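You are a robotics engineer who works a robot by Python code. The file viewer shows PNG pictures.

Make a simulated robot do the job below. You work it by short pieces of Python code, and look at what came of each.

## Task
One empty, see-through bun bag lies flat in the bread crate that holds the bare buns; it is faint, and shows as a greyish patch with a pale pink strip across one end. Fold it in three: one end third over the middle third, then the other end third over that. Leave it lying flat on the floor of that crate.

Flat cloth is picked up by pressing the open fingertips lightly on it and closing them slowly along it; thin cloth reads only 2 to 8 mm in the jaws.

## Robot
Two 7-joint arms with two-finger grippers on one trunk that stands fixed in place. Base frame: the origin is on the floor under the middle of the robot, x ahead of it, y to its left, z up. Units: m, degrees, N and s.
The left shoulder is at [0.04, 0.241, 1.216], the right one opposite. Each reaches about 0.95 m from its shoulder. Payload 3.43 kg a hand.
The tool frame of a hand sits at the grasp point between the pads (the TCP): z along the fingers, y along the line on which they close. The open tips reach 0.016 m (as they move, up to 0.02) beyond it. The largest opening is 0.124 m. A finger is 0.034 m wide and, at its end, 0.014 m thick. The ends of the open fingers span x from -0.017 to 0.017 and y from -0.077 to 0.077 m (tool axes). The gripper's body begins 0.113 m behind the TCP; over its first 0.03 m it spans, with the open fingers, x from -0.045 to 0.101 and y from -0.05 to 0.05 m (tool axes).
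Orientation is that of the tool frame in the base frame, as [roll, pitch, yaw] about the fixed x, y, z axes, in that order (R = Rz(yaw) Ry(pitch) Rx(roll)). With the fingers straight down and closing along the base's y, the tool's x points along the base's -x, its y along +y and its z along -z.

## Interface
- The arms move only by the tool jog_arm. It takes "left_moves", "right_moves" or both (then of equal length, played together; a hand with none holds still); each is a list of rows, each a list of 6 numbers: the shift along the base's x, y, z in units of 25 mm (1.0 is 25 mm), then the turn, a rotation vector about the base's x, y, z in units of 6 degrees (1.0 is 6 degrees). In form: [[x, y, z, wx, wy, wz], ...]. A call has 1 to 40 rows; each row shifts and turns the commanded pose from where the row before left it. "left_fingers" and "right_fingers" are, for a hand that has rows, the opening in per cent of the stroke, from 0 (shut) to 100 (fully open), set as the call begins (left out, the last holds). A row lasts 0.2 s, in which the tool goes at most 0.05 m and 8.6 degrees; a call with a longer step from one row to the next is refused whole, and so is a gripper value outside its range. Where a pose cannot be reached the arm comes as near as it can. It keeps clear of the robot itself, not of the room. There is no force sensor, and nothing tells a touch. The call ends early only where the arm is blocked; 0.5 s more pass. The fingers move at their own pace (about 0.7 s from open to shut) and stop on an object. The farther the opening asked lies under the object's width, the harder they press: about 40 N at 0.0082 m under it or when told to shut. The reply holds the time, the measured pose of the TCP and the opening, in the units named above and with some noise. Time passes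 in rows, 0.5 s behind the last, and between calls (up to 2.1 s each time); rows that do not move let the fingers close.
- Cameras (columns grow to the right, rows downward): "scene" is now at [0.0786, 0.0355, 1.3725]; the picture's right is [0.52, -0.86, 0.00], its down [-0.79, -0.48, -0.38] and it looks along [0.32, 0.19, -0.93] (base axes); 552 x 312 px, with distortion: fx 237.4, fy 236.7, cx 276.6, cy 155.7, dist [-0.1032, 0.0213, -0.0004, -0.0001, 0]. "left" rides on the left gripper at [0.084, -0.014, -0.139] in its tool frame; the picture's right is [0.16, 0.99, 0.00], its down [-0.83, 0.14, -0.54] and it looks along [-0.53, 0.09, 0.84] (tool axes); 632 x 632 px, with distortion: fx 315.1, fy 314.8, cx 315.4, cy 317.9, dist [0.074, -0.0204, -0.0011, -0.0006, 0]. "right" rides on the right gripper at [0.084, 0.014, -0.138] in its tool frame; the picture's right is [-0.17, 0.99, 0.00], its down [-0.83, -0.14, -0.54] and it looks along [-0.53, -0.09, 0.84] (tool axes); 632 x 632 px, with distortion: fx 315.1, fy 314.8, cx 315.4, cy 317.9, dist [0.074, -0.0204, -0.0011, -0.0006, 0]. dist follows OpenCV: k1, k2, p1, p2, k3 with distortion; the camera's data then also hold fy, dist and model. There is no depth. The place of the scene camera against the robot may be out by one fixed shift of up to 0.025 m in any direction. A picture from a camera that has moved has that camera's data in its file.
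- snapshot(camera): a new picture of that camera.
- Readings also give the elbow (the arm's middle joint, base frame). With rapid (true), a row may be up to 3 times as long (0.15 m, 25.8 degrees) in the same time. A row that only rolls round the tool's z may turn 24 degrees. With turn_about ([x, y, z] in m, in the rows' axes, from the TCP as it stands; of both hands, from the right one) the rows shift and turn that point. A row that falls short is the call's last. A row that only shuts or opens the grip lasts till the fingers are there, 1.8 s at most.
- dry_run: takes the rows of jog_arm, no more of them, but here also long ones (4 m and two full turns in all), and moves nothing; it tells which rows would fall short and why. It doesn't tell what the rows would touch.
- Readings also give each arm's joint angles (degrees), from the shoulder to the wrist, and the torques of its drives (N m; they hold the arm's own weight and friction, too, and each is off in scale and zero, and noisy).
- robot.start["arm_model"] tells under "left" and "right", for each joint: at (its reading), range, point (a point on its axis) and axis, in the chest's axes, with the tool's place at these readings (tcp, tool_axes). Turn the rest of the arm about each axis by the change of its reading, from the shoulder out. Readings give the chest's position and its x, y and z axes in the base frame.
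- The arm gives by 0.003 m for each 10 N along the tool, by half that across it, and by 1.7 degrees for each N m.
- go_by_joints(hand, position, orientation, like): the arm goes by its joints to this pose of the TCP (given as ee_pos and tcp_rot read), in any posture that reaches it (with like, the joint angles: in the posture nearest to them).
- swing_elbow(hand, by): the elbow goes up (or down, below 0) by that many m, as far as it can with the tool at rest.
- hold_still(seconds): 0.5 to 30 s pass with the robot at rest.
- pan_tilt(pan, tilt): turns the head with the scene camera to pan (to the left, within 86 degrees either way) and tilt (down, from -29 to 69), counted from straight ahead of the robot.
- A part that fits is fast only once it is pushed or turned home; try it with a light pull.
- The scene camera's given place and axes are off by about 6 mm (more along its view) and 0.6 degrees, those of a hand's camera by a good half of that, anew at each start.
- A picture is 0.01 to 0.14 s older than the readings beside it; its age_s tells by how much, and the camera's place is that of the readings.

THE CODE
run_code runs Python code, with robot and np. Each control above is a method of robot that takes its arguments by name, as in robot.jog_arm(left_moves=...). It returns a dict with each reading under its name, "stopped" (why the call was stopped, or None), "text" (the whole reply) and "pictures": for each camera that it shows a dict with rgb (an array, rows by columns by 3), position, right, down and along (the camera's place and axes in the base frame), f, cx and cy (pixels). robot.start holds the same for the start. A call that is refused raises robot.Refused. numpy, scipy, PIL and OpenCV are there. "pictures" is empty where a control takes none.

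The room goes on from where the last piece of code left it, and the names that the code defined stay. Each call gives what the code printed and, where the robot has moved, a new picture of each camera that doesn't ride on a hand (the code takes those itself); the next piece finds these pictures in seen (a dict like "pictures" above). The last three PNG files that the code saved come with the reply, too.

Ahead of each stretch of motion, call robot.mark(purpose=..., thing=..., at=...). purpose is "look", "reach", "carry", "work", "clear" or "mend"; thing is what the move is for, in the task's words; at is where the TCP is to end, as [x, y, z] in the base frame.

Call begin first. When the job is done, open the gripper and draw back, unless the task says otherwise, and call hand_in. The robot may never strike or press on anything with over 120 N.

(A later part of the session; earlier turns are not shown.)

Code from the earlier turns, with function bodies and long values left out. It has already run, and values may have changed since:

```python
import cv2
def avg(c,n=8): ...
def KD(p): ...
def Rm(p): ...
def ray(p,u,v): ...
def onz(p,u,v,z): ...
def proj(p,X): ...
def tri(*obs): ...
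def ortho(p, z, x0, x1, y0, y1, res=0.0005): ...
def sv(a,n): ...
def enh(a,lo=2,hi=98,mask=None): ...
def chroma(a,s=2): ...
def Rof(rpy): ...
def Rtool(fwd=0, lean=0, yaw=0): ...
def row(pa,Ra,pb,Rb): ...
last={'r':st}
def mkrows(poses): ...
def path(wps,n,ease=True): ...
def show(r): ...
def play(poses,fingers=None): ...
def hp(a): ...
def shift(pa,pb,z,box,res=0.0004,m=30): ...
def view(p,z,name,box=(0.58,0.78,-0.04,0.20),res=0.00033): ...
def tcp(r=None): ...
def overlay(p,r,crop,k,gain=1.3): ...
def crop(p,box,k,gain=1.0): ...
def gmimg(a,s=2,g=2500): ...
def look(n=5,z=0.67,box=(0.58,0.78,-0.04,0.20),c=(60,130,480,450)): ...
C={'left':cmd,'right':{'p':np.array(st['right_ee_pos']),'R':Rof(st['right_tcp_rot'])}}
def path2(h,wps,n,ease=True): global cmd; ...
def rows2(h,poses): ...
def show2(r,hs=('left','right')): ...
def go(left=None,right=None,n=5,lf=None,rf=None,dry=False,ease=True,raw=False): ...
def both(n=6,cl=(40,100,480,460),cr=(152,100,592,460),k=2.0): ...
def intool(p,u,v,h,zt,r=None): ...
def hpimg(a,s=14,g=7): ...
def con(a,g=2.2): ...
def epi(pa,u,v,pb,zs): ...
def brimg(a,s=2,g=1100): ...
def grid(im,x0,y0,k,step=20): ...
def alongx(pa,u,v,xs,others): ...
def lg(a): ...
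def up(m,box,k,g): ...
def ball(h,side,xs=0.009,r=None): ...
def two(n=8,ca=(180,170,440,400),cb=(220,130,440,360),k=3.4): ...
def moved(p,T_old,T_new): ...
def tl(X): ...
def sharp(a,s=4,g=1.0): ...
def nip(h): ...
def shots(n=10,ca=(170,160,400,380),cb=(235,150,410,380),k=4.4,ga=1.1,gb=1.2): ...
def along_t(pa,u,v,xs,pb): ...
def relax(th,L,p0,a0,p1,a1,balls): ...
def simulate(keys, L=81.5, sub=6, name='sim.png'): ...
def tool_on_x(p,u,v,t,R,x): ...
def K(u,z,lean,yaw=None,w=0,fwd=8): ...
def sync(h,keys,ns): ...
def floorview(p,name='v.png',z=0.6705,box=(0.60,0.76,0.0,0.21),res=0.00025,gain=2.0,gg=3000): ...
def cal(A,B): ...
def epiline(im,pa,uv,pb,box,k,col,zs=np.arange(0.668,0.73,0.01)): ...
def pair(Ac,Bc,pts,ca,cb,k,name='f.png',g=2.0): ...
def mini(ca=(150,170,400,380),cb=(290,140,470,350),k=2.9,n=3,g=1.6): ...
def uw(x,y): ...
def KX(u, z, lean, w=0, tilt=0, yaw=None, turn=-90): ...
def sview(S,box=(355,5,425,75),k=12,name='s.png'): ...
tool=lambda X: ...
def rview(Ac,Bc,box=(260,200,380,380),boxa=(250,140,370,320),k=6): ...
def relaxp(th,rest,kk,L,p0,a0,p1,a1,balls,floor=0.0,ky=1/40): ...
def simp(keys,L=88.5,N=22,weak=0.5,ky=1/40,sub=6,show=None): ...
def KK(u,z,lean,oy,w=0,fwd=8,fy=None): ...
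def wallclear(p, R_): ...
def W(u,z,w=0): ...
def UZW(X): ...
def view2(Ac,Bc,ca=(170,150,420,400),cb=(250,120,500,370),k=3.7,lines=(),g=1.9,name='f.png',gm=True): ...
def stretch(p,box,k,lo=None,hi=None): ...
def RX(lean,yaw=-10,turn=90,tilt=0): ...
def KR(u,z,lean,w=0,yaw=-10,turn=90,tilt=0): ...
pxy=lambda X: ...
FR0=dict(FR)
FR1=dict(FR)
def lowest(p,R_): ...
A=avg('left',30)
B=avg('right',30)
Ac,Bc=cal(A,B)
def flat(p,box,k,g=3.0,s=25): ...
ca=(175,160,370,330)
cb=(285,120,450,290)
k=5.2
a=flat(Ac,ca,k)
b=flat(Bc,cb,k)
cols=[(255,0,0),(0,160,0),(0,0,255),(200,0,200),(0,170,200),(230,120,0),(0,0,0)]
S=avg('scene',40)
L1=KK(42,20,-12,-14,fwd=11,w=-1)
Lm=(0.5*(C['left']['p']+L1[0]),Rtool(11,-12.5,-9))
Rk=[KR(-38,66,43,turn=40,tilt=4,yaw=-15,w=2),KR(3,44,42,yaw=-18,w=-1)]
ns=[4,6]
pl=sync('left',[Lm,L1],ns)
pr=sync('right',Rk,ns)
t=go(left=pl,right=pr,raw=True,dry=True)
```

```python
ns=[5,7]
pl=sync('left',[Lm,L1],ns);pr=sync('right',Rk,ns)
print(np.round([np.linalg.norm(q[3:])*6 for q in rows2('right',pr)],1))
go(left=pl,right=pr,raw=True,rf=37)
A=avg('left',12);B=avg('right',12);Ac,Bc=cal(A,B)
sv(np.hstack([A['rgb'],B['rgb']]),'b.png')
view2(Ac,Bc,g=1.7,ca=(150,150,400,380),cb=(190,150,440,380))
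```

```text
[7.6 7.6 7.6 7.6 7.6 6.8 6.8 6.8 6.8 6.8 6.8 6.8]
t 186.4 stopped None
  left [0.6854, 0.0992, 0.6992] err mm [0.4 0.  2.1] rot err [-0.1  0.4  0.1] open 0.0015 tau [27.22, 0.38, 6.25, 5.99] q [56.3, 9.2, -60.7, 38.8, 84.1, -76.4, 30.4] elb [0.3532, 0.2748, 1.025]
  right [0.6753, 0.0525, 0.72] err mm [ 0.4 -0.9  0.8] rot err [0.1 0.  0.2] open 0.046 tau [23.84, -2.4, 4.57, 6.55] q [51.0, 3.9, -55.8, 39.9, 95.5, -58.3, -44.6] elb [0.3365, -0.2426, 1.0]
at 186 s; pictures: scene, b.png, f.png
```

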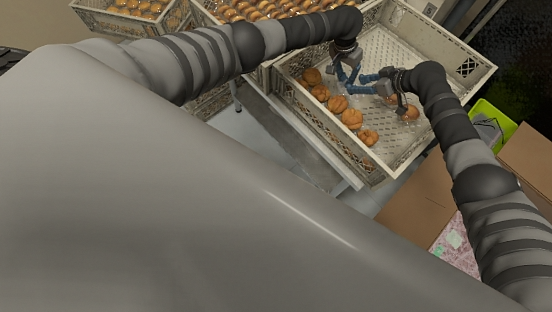

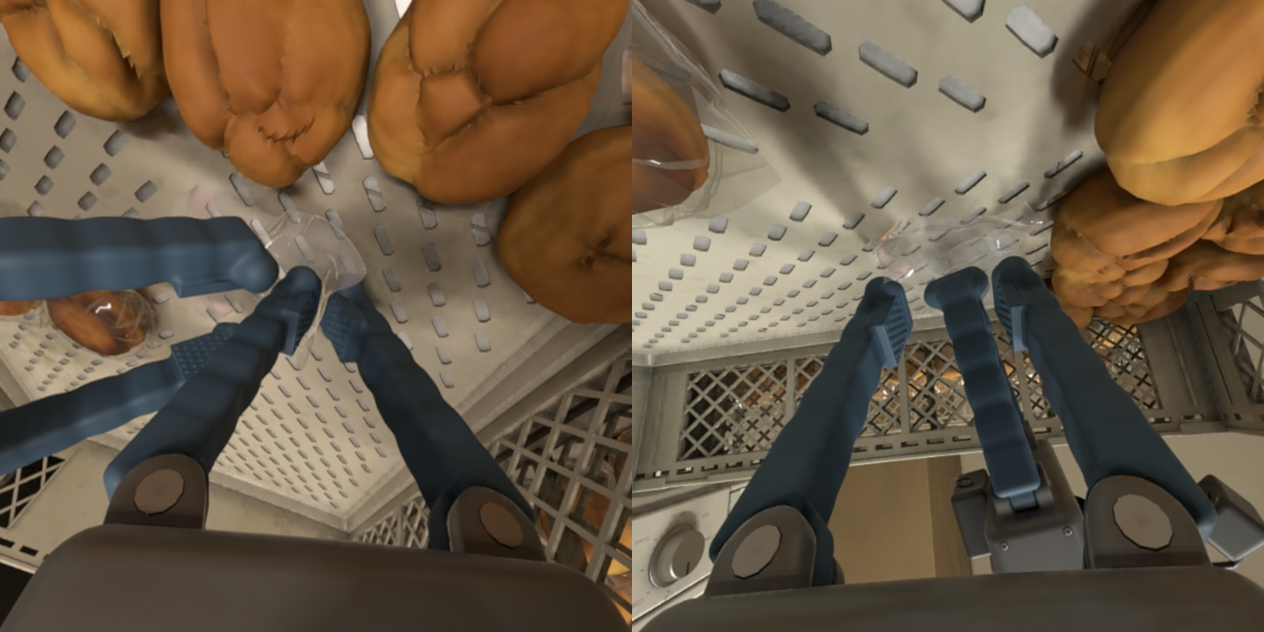

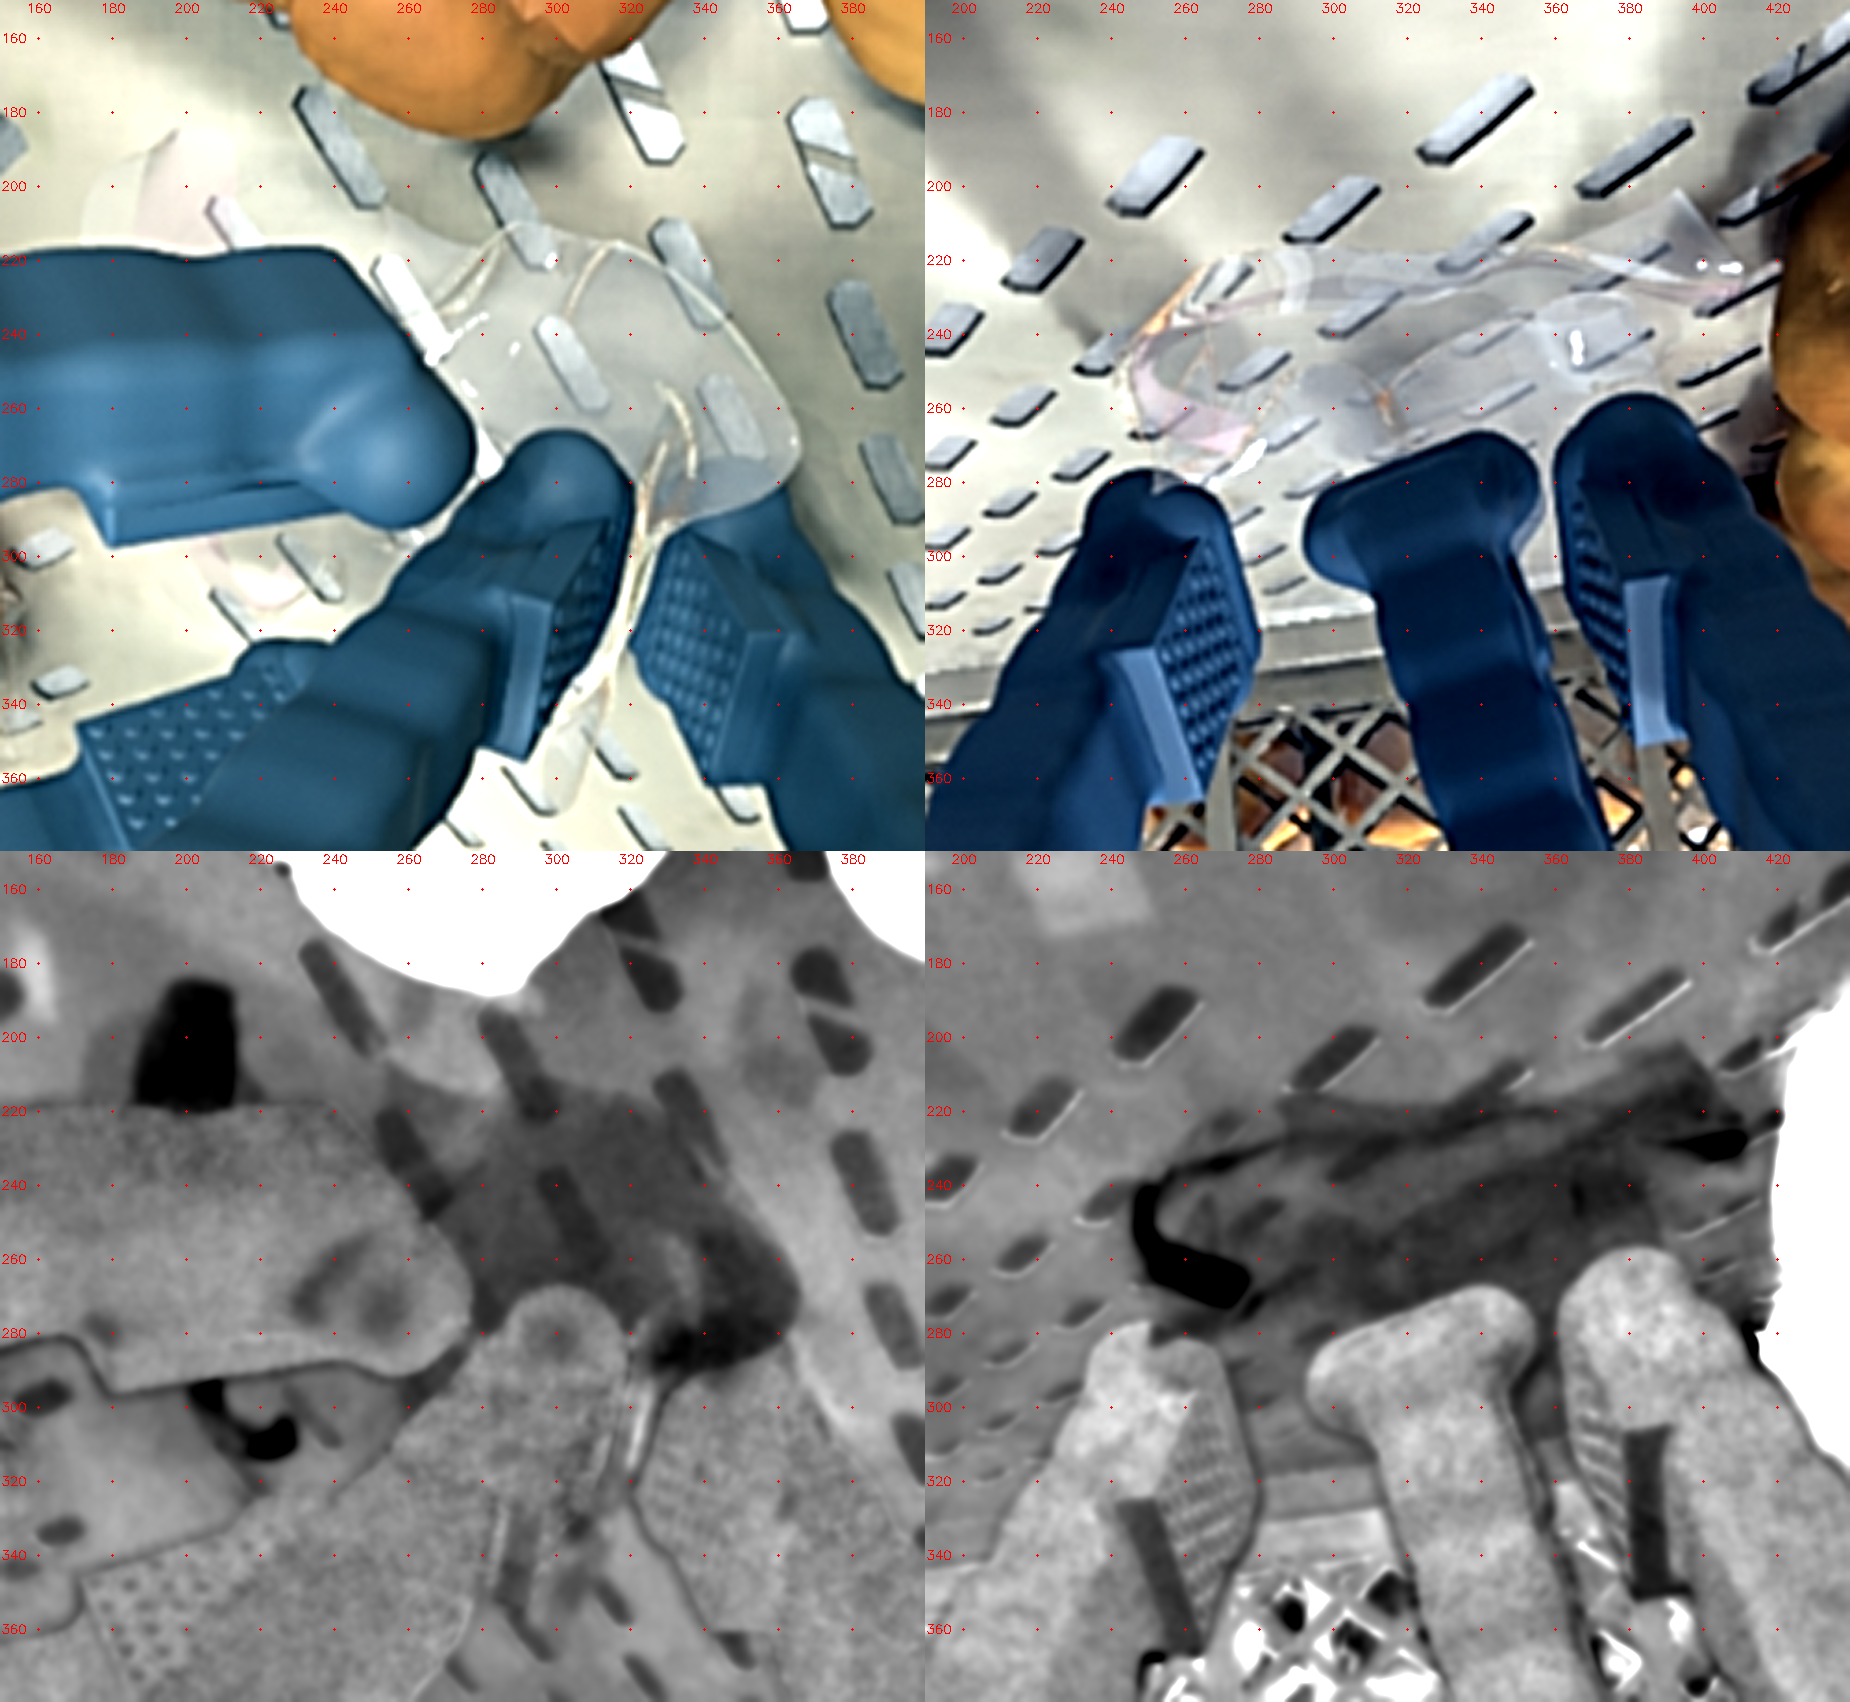

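```python
A=avg('left',30);B=avg('right',30);Ac,Bc=cal(A,B)
r=last['r']
for h in('left','right'):
    for s in(-1,1):
        for xs in(0.009,-0.009):
            X=ball(h,s,xs);print(h,s,xs,UZW(X),proj(Ac,X).round(),proj(Bc,X).round())
for n_,a_,b_ in [('strip far end',(226,307),(276,268)),('strip near end',(204,185),(408,228)),('curl',(206,300),(250,252)),('corner near',(183,194),(394,201)),('plain corner',(365,270),(415,270))]:
    X,e=tri((Ac,*a_),(Bc,*b_));print(n_,UZW(X),e)
cb=(230,190,430,310);k=9
b=flat(Bc,cb,k,2.5)
for u in(-40,0,30):
    for w in(-45,-32,0,32,45):
        c=tuple(int(v) for v in (proj(Bc,W(u,1,w))-cb[:2]+0.5)*k);cv2.circle(b,c,4,(0,200,0),-1);cv2.putText(b,'%d,%d'%(u,w),(c[0]+5,c[1]+4),0,0.45,(0,100,0),1)
sv(b,'f1.png')
ca=(160,170,380,340);a=flat(Ac,ca,6,2.5)
for u in(-40,0,30):
    for w in(-45,-32,0,32,45):
        c=tuple(int(v) for v in (proj(Ac,W(u,1,w))-ca[:2]+0.5)*6);cv2.circle(a,c,4,(0,200,0),-1);cv2.putText(a,'%d,%d'%(u,w),(c[0]+5,c[1]+4),0,0.45,(0,160,0),1)
sv(a,'f0.png')
```

```text
left -1 0.009 [31.9 22.6 -9.5] [308. 287.] [335. 282.]
left -1 -0.009 [32.6 25.8  8.2] [303. 316.] [309. 292.]
left 1 0.009 [51.5 18.3 -9.5] [347. 293.] [338. 286.]
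left 1 -0.009 [52.3 21.6  8.2] [340. 321.] [314. 295.]
right -1 0.009 [-6.6 38.7 31.4] [225. 341.] [253. 297.]
right -1 -0.009 [ 6.7 50.8 32.3] [238. 364.] [262. 325.]
right 1 0.009 [ -2.3  38.8 -33.1] [229. 243.] [375. 280.]
right 1 -0.009 [ 11.   50.9 -32.2] [247. 268.] [377. 309.]
strip far end [-11.3  26.9  16.7] [array([ 0.1, -0.7]), array([-0.5,  0.6])]
strip near end [-19.9  24.  -49.2] [array([-0.9, -3.9]), array([-3. ,  1.9])]
curl [-26.5  22.3  23.2] [array([-0.4,  2.4]), array([ 1.9, -2.4])]
corner near [-34.   18.8 -41.5] [array([-2.1, -7.9]), array([-6.9,  4.9])]
plain corner [ 51.   26.8 -48.9] [array([ -1.9, -39.7]), array([-18. ,  17.7])]
at 186 s; pictures: f1.png, f0.png
```

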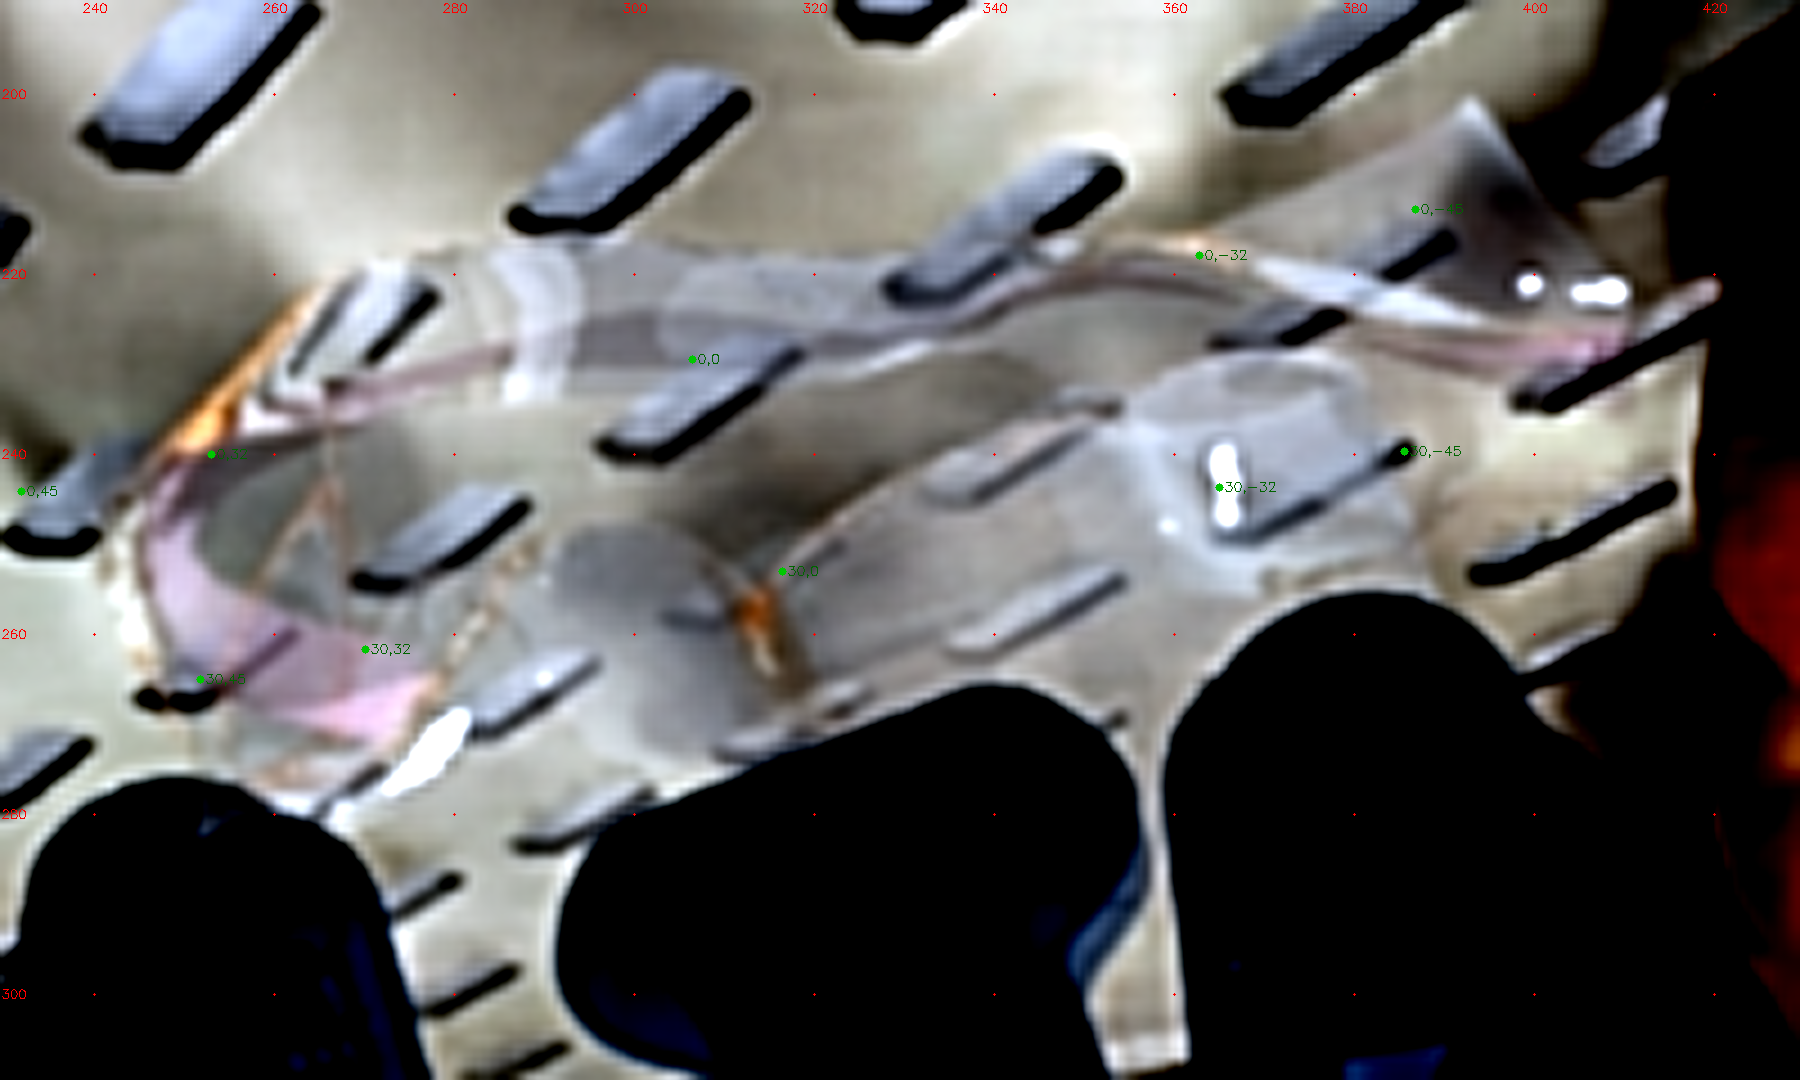

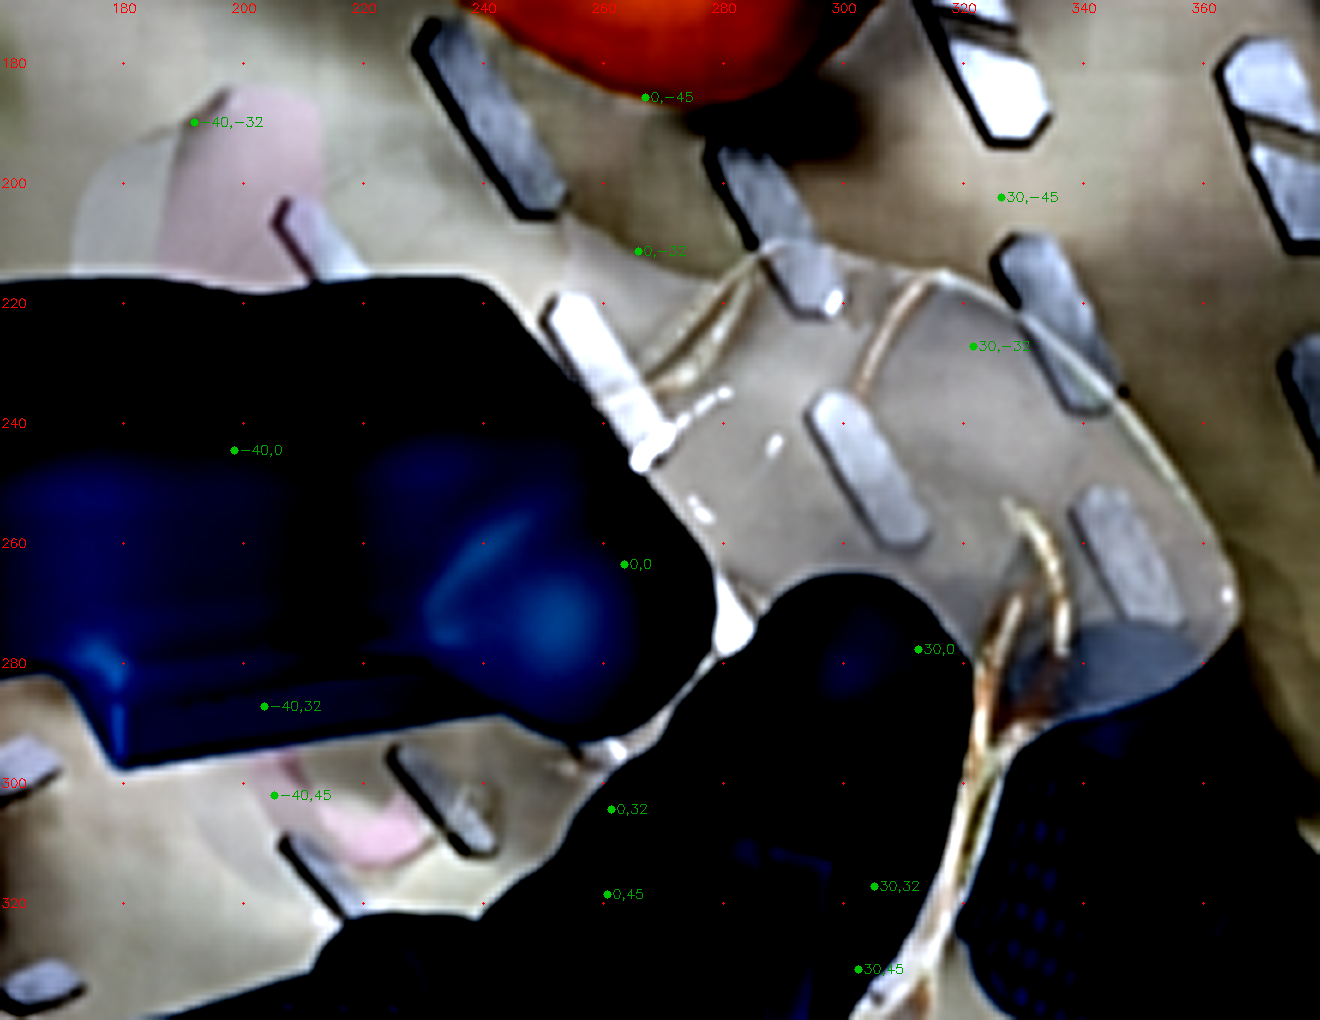

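```python
robot.mark(purpose='mend',thing='curled corner of the bun bag',at=KR(0,19,42,yaw=-18,w=-7)[0].round(3).tolist())
go(right=[KR(-6,46,42,yaw=-18,w=-5)],n=2)
a_=KR(-6,46,42,yaw=-18,w=-7)
ps=sync('right',[a_,KR(-3,33,42,yaw=-18,w=-7),KR(0,19,42,yaw=-18,w=-7)],[3,2,3])
go(right=ps,raw=True,rf=3)
A=avg('left',16);B=avg('right',16);Ac,Bc=cal(A,B)
def fv(Ac,Bc,ca=(160,170,380,340),cb=(220,200,440,370),k=4.2,g=2.2,name='f.png'):
    out=[]
    for p,box in((Ac,ca),(Bc,cb)):
        c=crop(p,box,k);out.append(np.vstack([flat(p,box,k,g),grid(gmimg(c,3,3000),*box[:2],k)]))
    h=max(o.shape[0] for o in out);sv(np.hstack([np.pad(m,((0,h-m.shape[0]),(0,0),(0,0))) for m in out]),name)
fv(Ac,Bc)
```

```text
t 187.3 stopped None
  right [0.67, 0.0465, 0.7222] err mm [1.2 0.8 1. ] rot err [-0.  -0.   0.2] open 0.046 tau [22.78, -1.52, 5.5, 6.4] q [50.0, 6.4, -56.5, 44.7, 94.5, -58.5, -41.7] elb [0.332, -0.2567, 0.9945]
t 189.4 stopped None
  right [0.6673, 0.0531, 0.6947] err mm [-1.   1.1  0.5] rot err [-0.  -0.   0.3] open 0.0037 tau [22.68, -3.21, 4.32, 6.08] q [49.5, 2.5, -54.8, 36.5, 95.2, -56.3, -49.0] elb [0.3311, -0.2358, 0.9908]
at 190 s; pictures: scene, f.png
```

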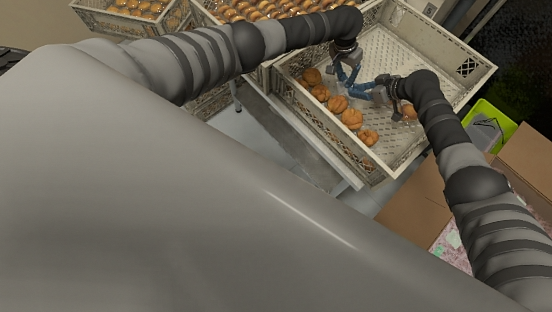

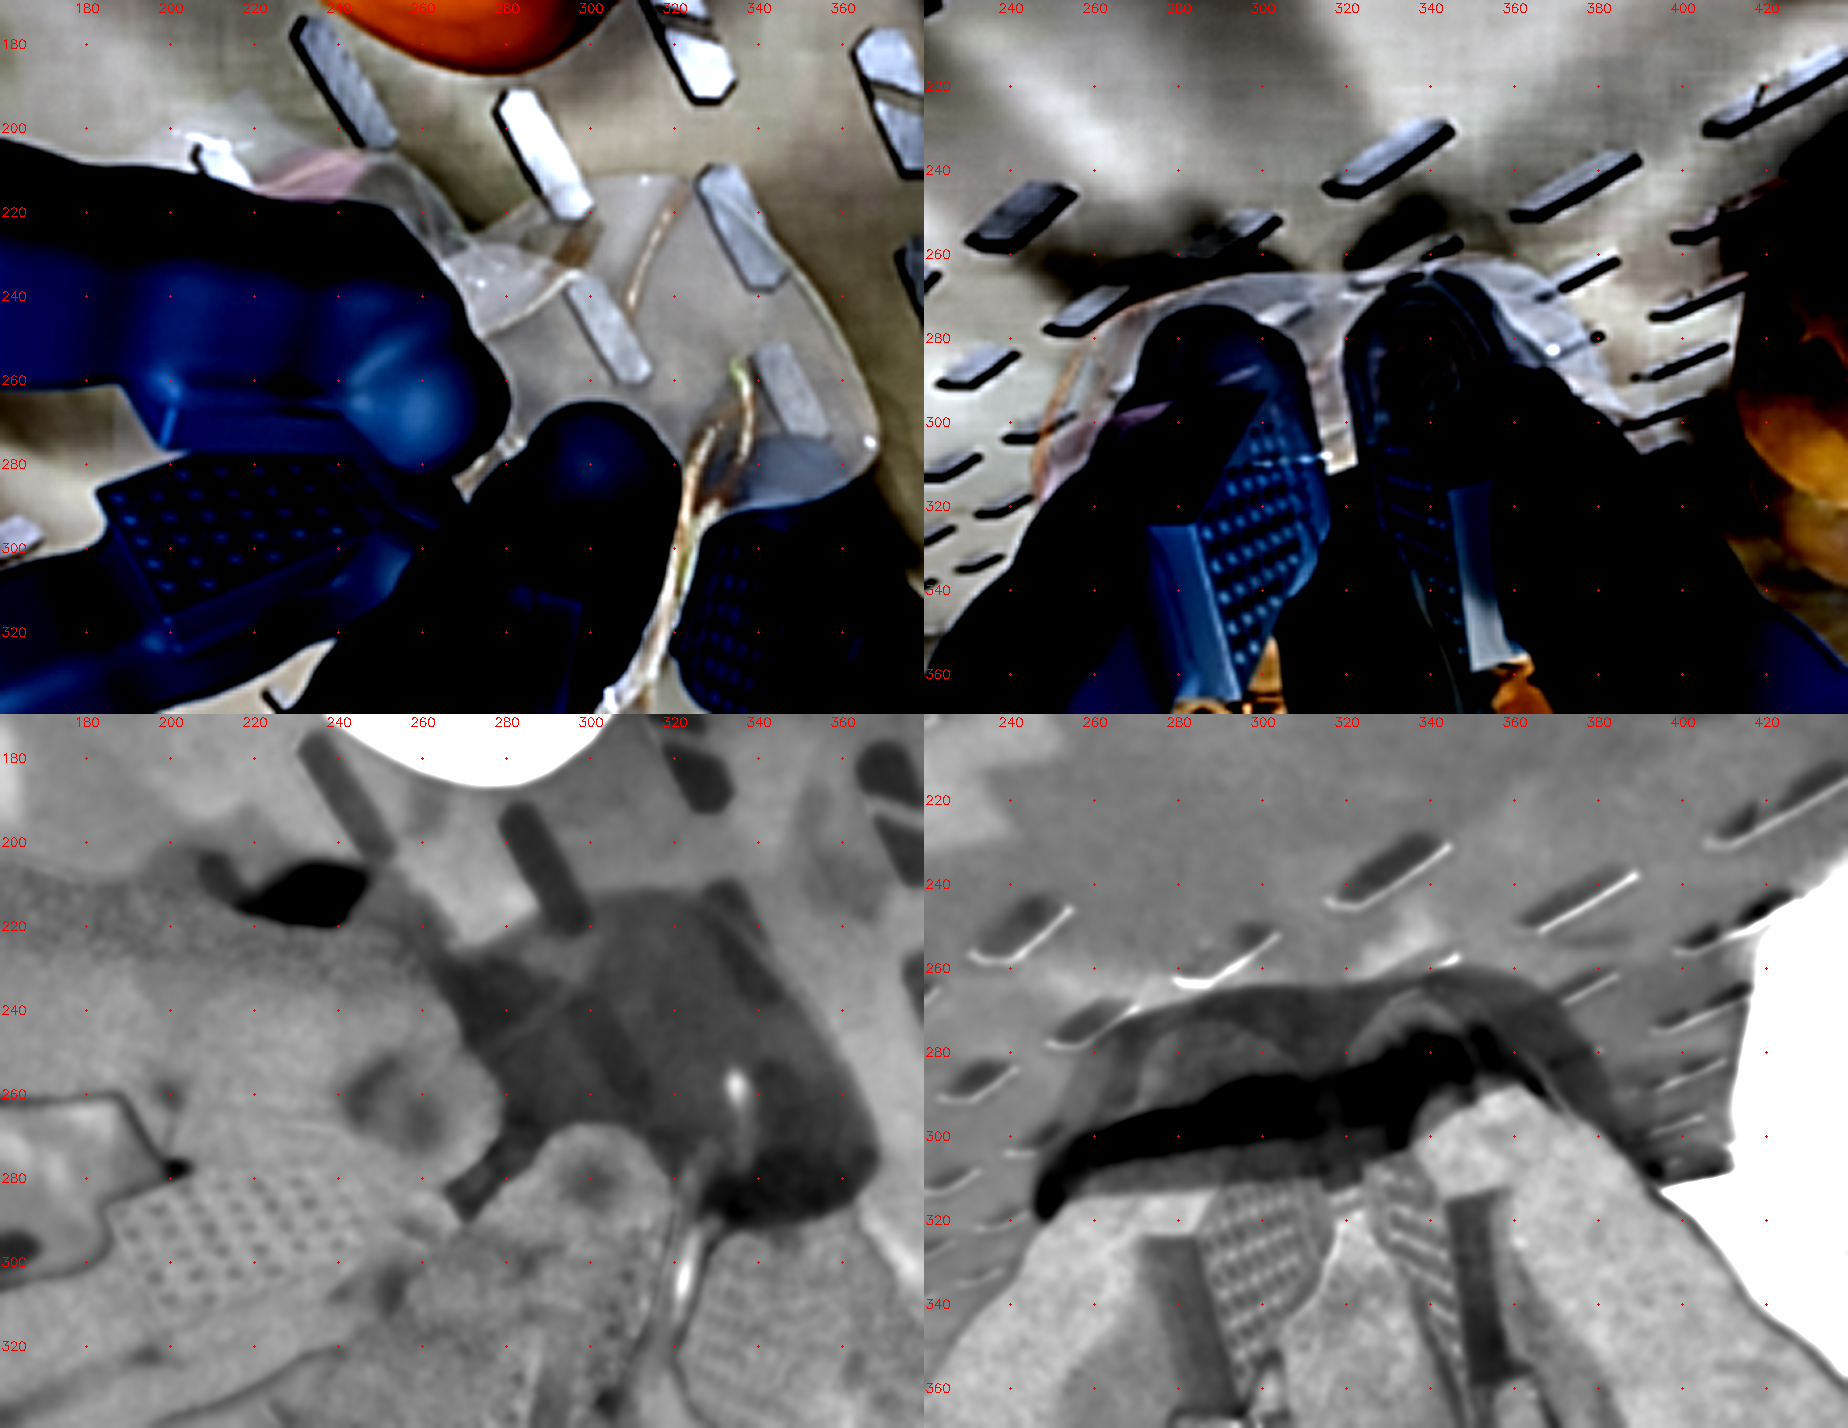

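```python
a_=KR(0,19,42,yaw=-18,w=-7)
ps=sync('right',[a_,KR(0,18.5,42,yaw=-18,w=-1)],[1,3])
go(right=ps,raw=True,rf=40)
A=avg('left',16);B=avg('right',16);Ac,Bc=cal(A,B)
def flat(p,box,k,g=3.0,s=25):
    c=crop(p,box,k).astype(np.float32);c=sharp(c,k*1.2,1.0)
    m=(c.mean(2)>100).astype(np.float32)[...,None]
    bg=(cv2.GaussianBlur(c*m,(0,0),s*k)+0.002*150)/(cv2.GaussianBlur(m,(0,0),s*k)[...,None]+0.002)
    q=c/bg;o=np.where(q>0.75,150+(q-1)*170*g,(150-0.25*170*g)*(np.maximum(q,0)/0.75)**0.3)
    o=np.where(q.mean(2,keepdims=True)<0.6,c*1.6,o)
    return grid(np.clip(o,0,255),*box[:2],k)
fv(Ac,Bc,cb=(205,200,425,370))
```

```text
t 194.3 stopped None
  right [0.6728, 0.0525, 0.6943] err mm [-1.4  2.   0.6] rot err [0.1 0.  0.4] open 0.0496 tau [23.63, -2.81, 4.41, 5.85] q [50.4, 1.3, -53.9, 33.3, 96.3, -56.7, -51.4] elb [0.3334, -0.2275, 0.9959]
at 194 s; pictures: scene, f.png
```

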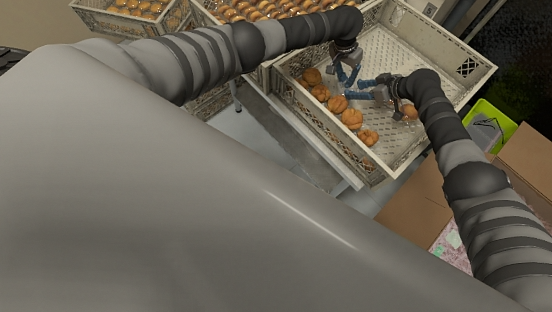

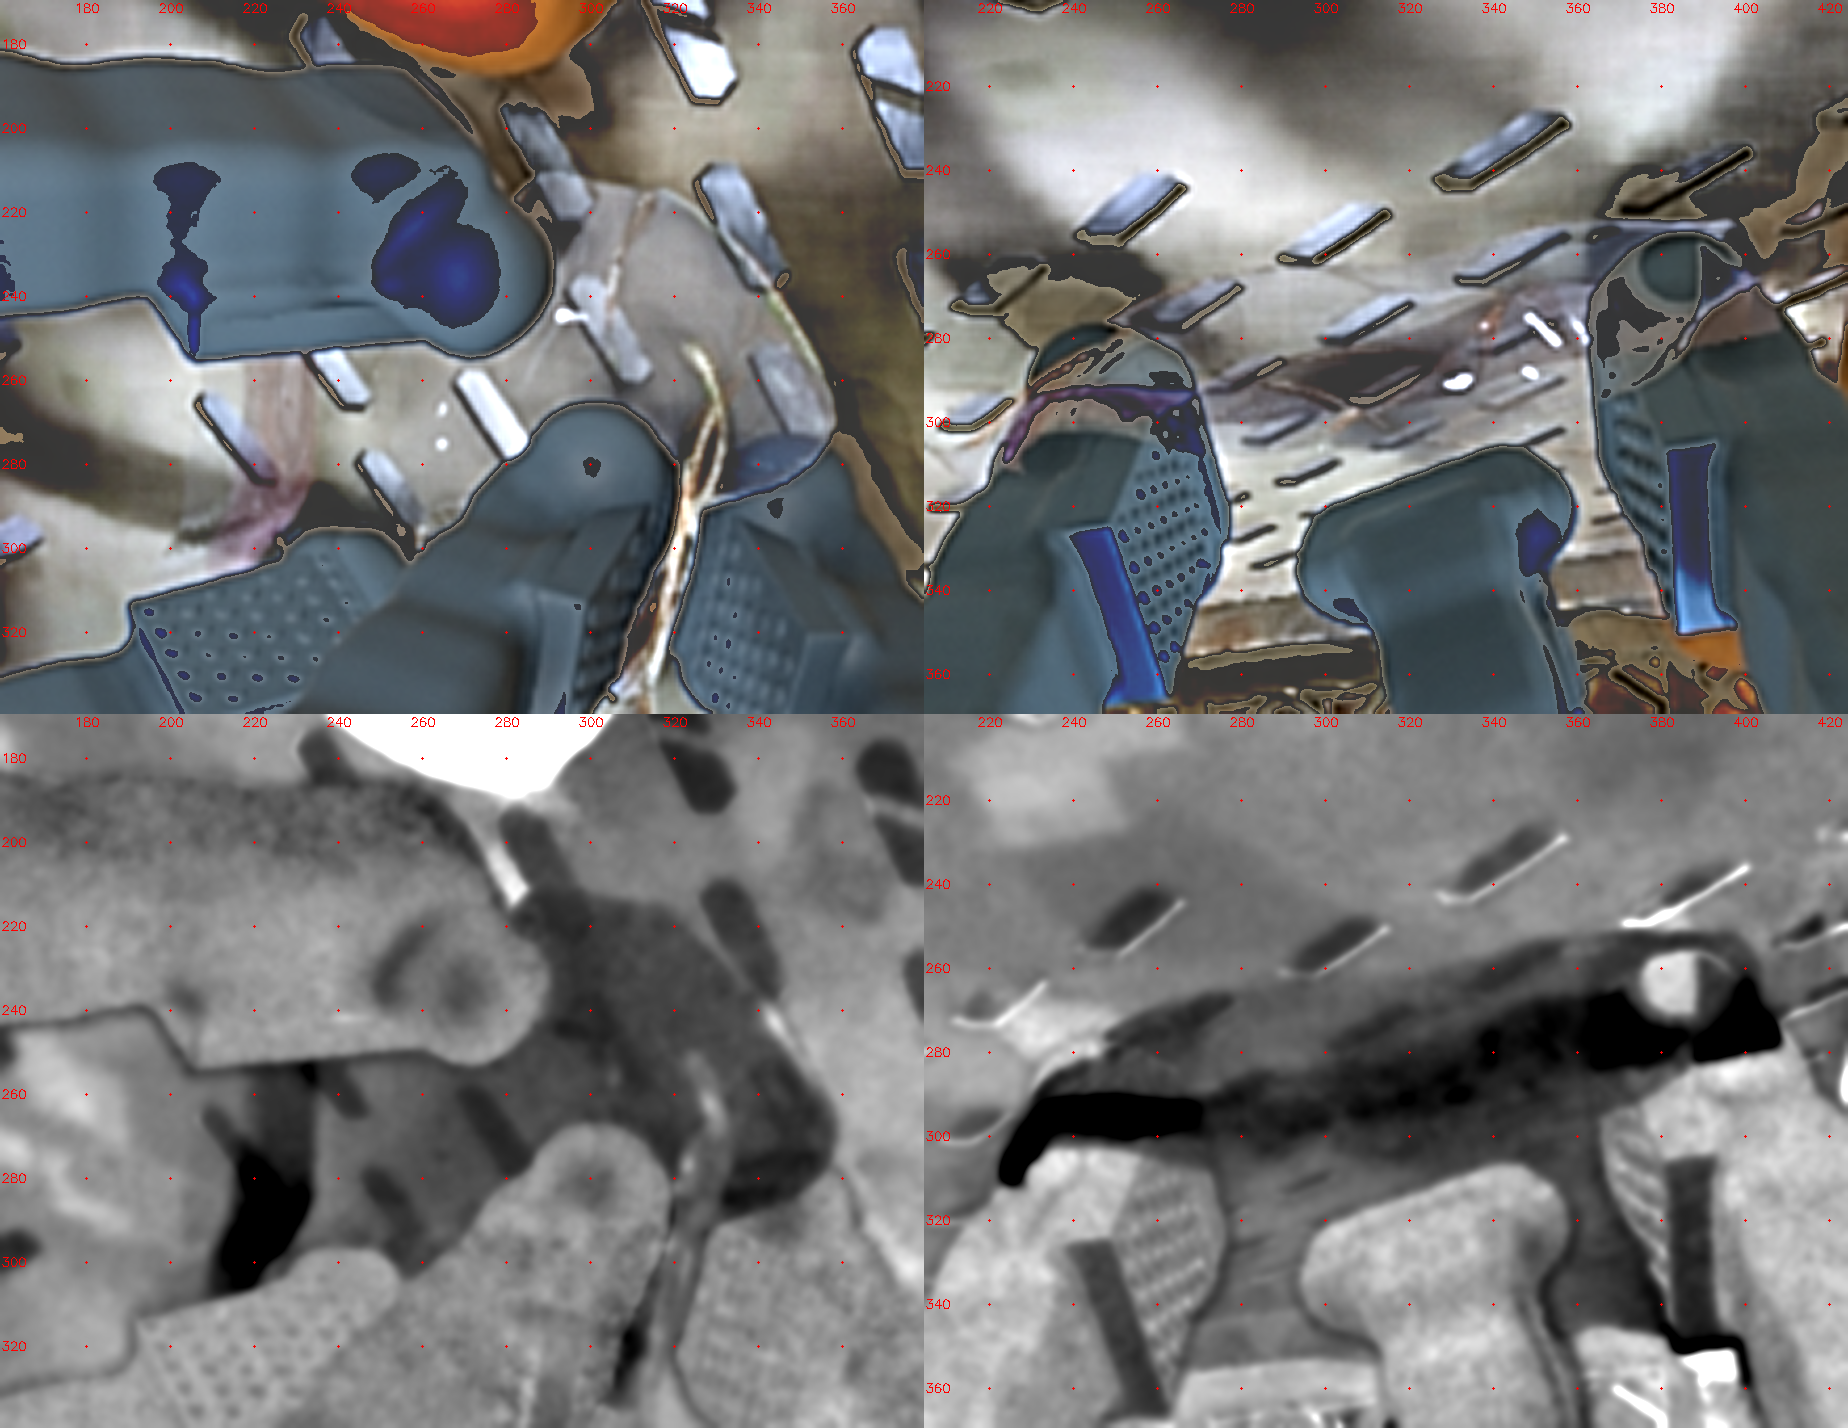

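```python
for n_,a_,b_ in [('strip',(226,262),(335,280)),('strip2',(226,278),(305,290)),('strip3',(222,295),(278,296))]:
    X,e=tri((Ac,*a_),(Bc,*b_));print(n_,UZW(X),e)
def simq(keys,L=55,N=14,ky=1/60,sub=6,s_f=18.5):
    keys=np.array(keys,float);ds=L/N;s_=np.arange(N+1)*ds;kk=np.ones(N+1);rest=np.zeros(N+1)
    idx=(s_>L-24)&(s_<L-2);rest[idx]=np.radians(70)/idx.sum();th=None;tiles=[]
    for i in range(len(keys)):
        for t_ in ([1.] if i==0 else np.arange(1,sub+1)/sub):
            k_=keys[i] if i==0 else keys[i-1]*(1-t_)+keys[i]*t_
            p1_=k_[0:2];lf=np.radians(k_[2]);a1=lf+np.pi/2
            balls=[p1_+s*9.9*np.array([np.cos(lf),np.sin(lf)]) for s in(-1,1)]+[np.array([0,9.6])]
            if th is None: th=np.cumsum(rest)[:-1]
            th,rest,P=relaxp(th,rest,kk,L,np.zeros(2),0,p1_,a1,balls,ky=ky)
        im=np.full((200,300,3),255,np.uint8);px=lambda q:(np.array([50,185])+np.array(q)*[3.6,-3.6]).astype(np.int32)
        cv2.line(im,(0,185),(440,185),(0,0,0),1);cv2.polylines(im,[px(P)],False,(200,0,0),2)
        for b in balls: cv2.circle(im,tuple(int(v) for v in px(b)),33,(0,0,200),1)
        cv2.circle(im,tuple(int(v) for v in px([np.interp(L-s_f,s_,P[:,0]),np.interp(L-s_f,s_,P[:,1])])),4,(0,150,0),-1)
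        cv2.putText(im,str(keys[i].tolist()),(4,14),0,0.42,(0,0,0),1);tiles.append(im)
    print(np.degrees(rest).round());return np.hstack(tiles)
kA=[[42,22,-12],[35,24,0],[28,23,6],[23,19,7],[22,14,5],[24.5,11,1]]
kB=[[42,22,-12],[34,27,0],[26,26,6],[21,20,7],[21,14,5],[24.5,11,1]]
sv(np.vstack([simq(kA),simq(kB),simq(kA,L=51),simq(kB,L=51),simq(kA,L=59),simq(kB,L=59)]),'sim.png')
```

```text
strip [-14.9  16.7 -11.1] [array([ 0.6, -8.5]), array([-6.4,  6.4])]
strip2 [-15.   17.6   2.1] [array([ 0.6, -3.2]), array([-2.4,  2.6])]
strip3 [-17.4  18.9  15. ] [array([ 0.5, -2.1]), array([-1.5,  1.9])]
[  4.   0.   0.   0.   6.   1. -21. -62.  50.  54. 137. -19. -26. -15.
 -17.]
[  0.   0.   0.   0.   0.   0.   0.   7.  22. 139.  12.  12. -83. -14.
  10.]
[  3.   0.   0.   0.   0.   0.   0. -50.  41.  47. 130. -15. -23. -13.
 -17.]
[  3.   0.   0.   0.   0.   0.   4.   4.   4. 124.  43.  12. -85. -13.
  13.]
[  0.   0.   0.   0.   0.   0.   0.   0.  15. 148.  16.  11. -66. -20.
  -1.]
[  0.   0.   0.   0.   0.   0.   0.   6.   7. 147.  20.   9. -64. -19.
  -2.]
at 194 s; pictures: sim.png
```

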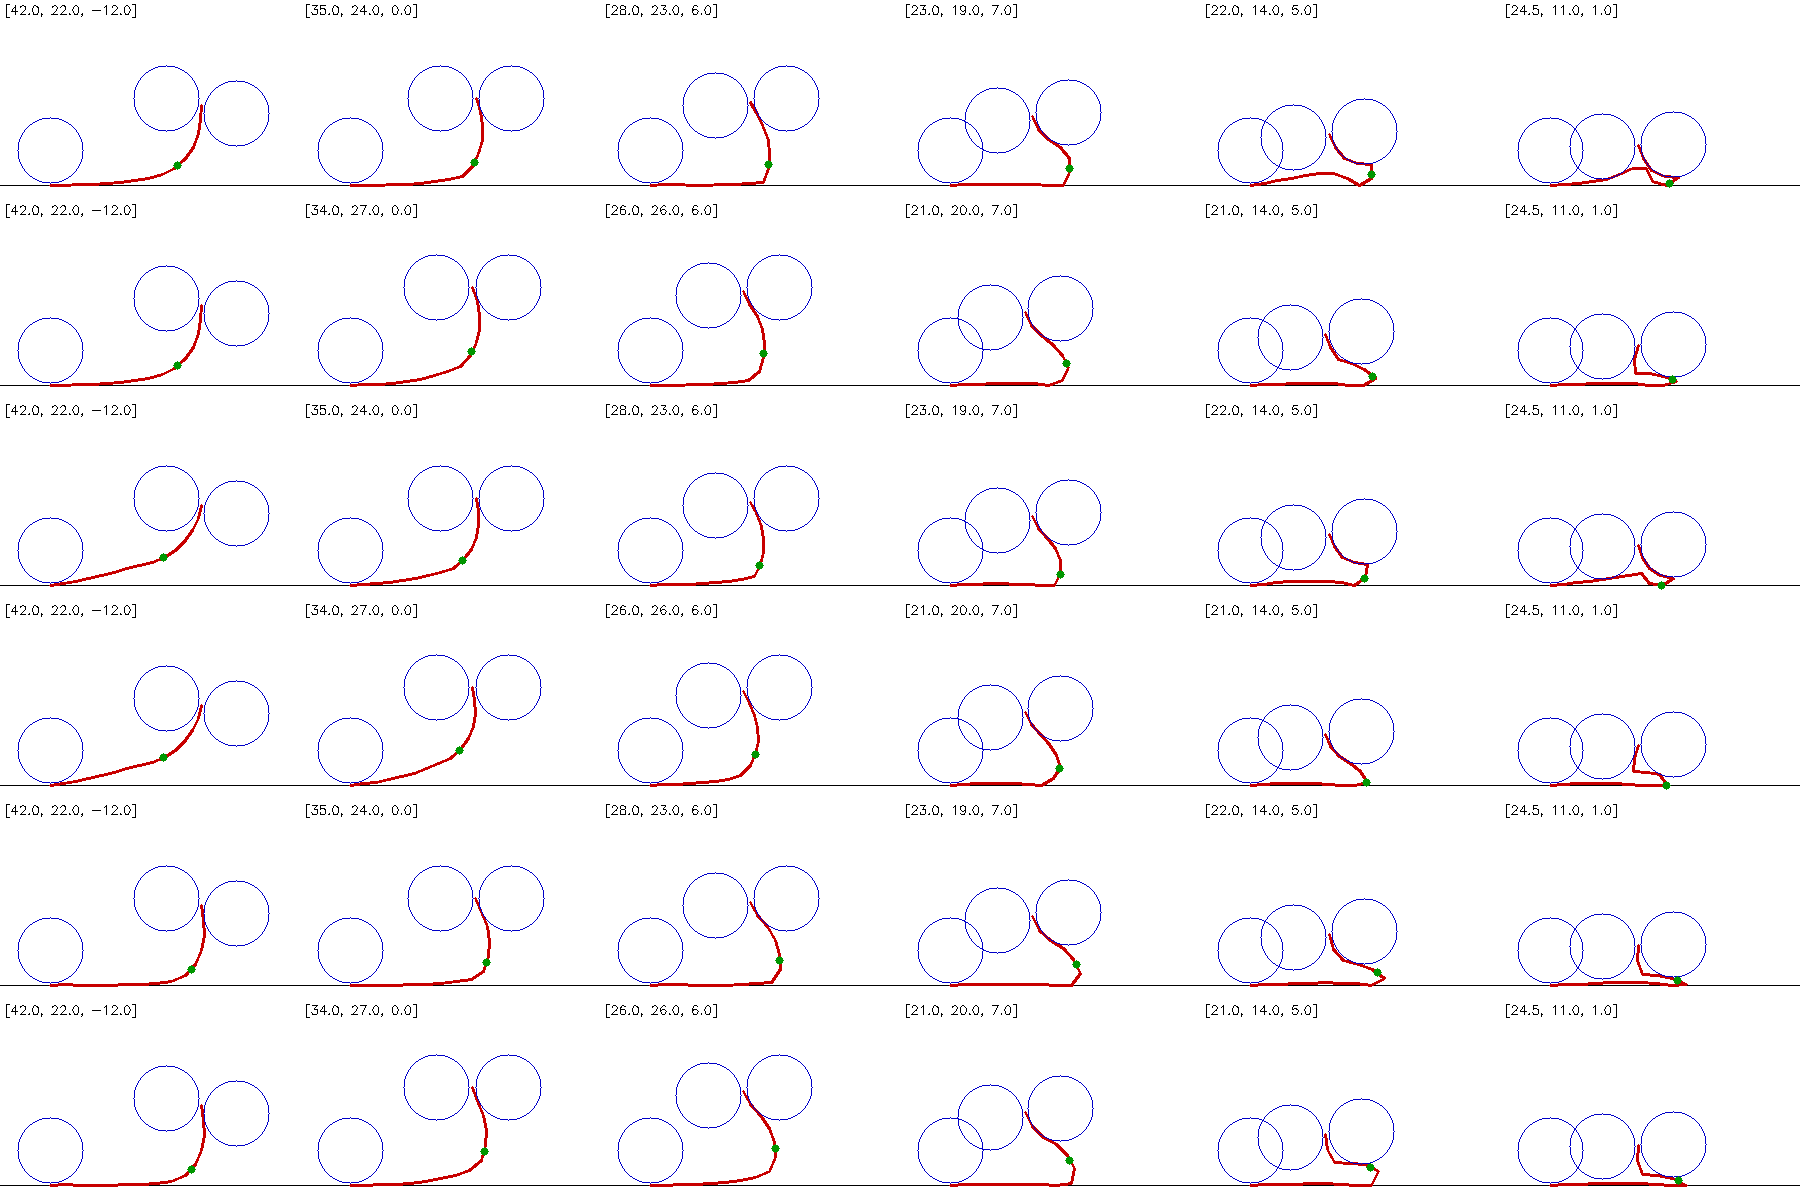

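```python
pin=KR(4.5,13,43,yaw=-17,w=-1)
Lf=[KK(34,26,-3,-14,fwd=11,w=-2),KK(25,25,1,-14,fwd=11,w=-2),KK(20,19.5,1,-14,fwd=11,w=-2)]
hold=(C['left']['p'].copy(),C['left']['R'])
pl=sync('left',[hold]+Lf,[4,3,3,3]);pr=sync('right',[pin]*4,[3,4,3,3])
t=go(left=pl,right=pr,raw=True,dry=True)
assert 'every row is in reach' in t
robot.mark(purpose='work',thing='bun bag, first end third',at=KK(23,10,0,-14,fwd=11)[0].round(3).tolist())
go(left=pl,right=pr,raw=True)
A=avg('left',16);B=avg('right',16);Ac,Bc=cal(A,B)
def fv(Ac,Bc,ca=(180,170,400,360),cb=(205,200,425,390),k=4.2,g=1.7,name='f.png'):
    out=[]
    for p,box in((Ac,ca),(Bc,cb)):
        c=crop(p,box,k);s=sharp(c.astype(np.float32),k*1.3,1.2);s=255*(np.clip(s,0,300)/255)**0.8
        m=np.percentile(s.mean(2),70);s=np.where(s>m-50,170+(s-m)*g,(170-50*g)*s/(m-50))
        out.append(np.vstack([grid(np.clip(s,0,255),*box[:2],k),grid(gmimg(c,3,3000),*box[:2],k)]))
    h=max(o.shape[0] for o in out);sv(np.hstack([np.pad(m,((0,h-m.shape[0]),(0,0),(0,0))) for m in out]),name)
fv(Ac,Bc)
def balls():
    for h in('left','right'):
        print(h,[UZW(ball(h,s,xs)).tolist() for s in(-1,1) for xs in(0.009,-0.009)])
balls()
```

```text
every row is in reach
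t 197.3 stopped None
  left [0.6782, 0.0758, 0.6987] err mm [ 0.  -0.4  1.9] rot err [-0.3  0.2  0.4] open 0.0015 tau [25.44, -1.44, 6.45, 5.88] q [57.2, 5.7, -68.2, 43.5, 72.9, -80.3, 45.8] elb [0.3558, 0.248, 1.0286]
  right [0.6758, 0.0552, 0.692] err mm [0.5 0.5 3.9] rot err [ 0.2 -0.2 -0. ] open 0.0493 tau [19.42, -1.96, 1.88, 3.95] q [51.3, -1.2, -51.6, 27.4, 98.5, -56.8, -57.5] elb [0.3402, -0.2072, 1.0001]
left [[9.5, 19.5, -10.7], [9.6, 22.9, 7.0], [29.6, 19.8, -10.8], [29.7, 23.2, 6.8]]
right [[-3.2, 10.9, 32.9], [9.8, 23.2, 33.6], [0.4, 10.7, -34.9], [13.4, 23.0, -34.2]]
at 197 s; pictures: scene, f.png
```

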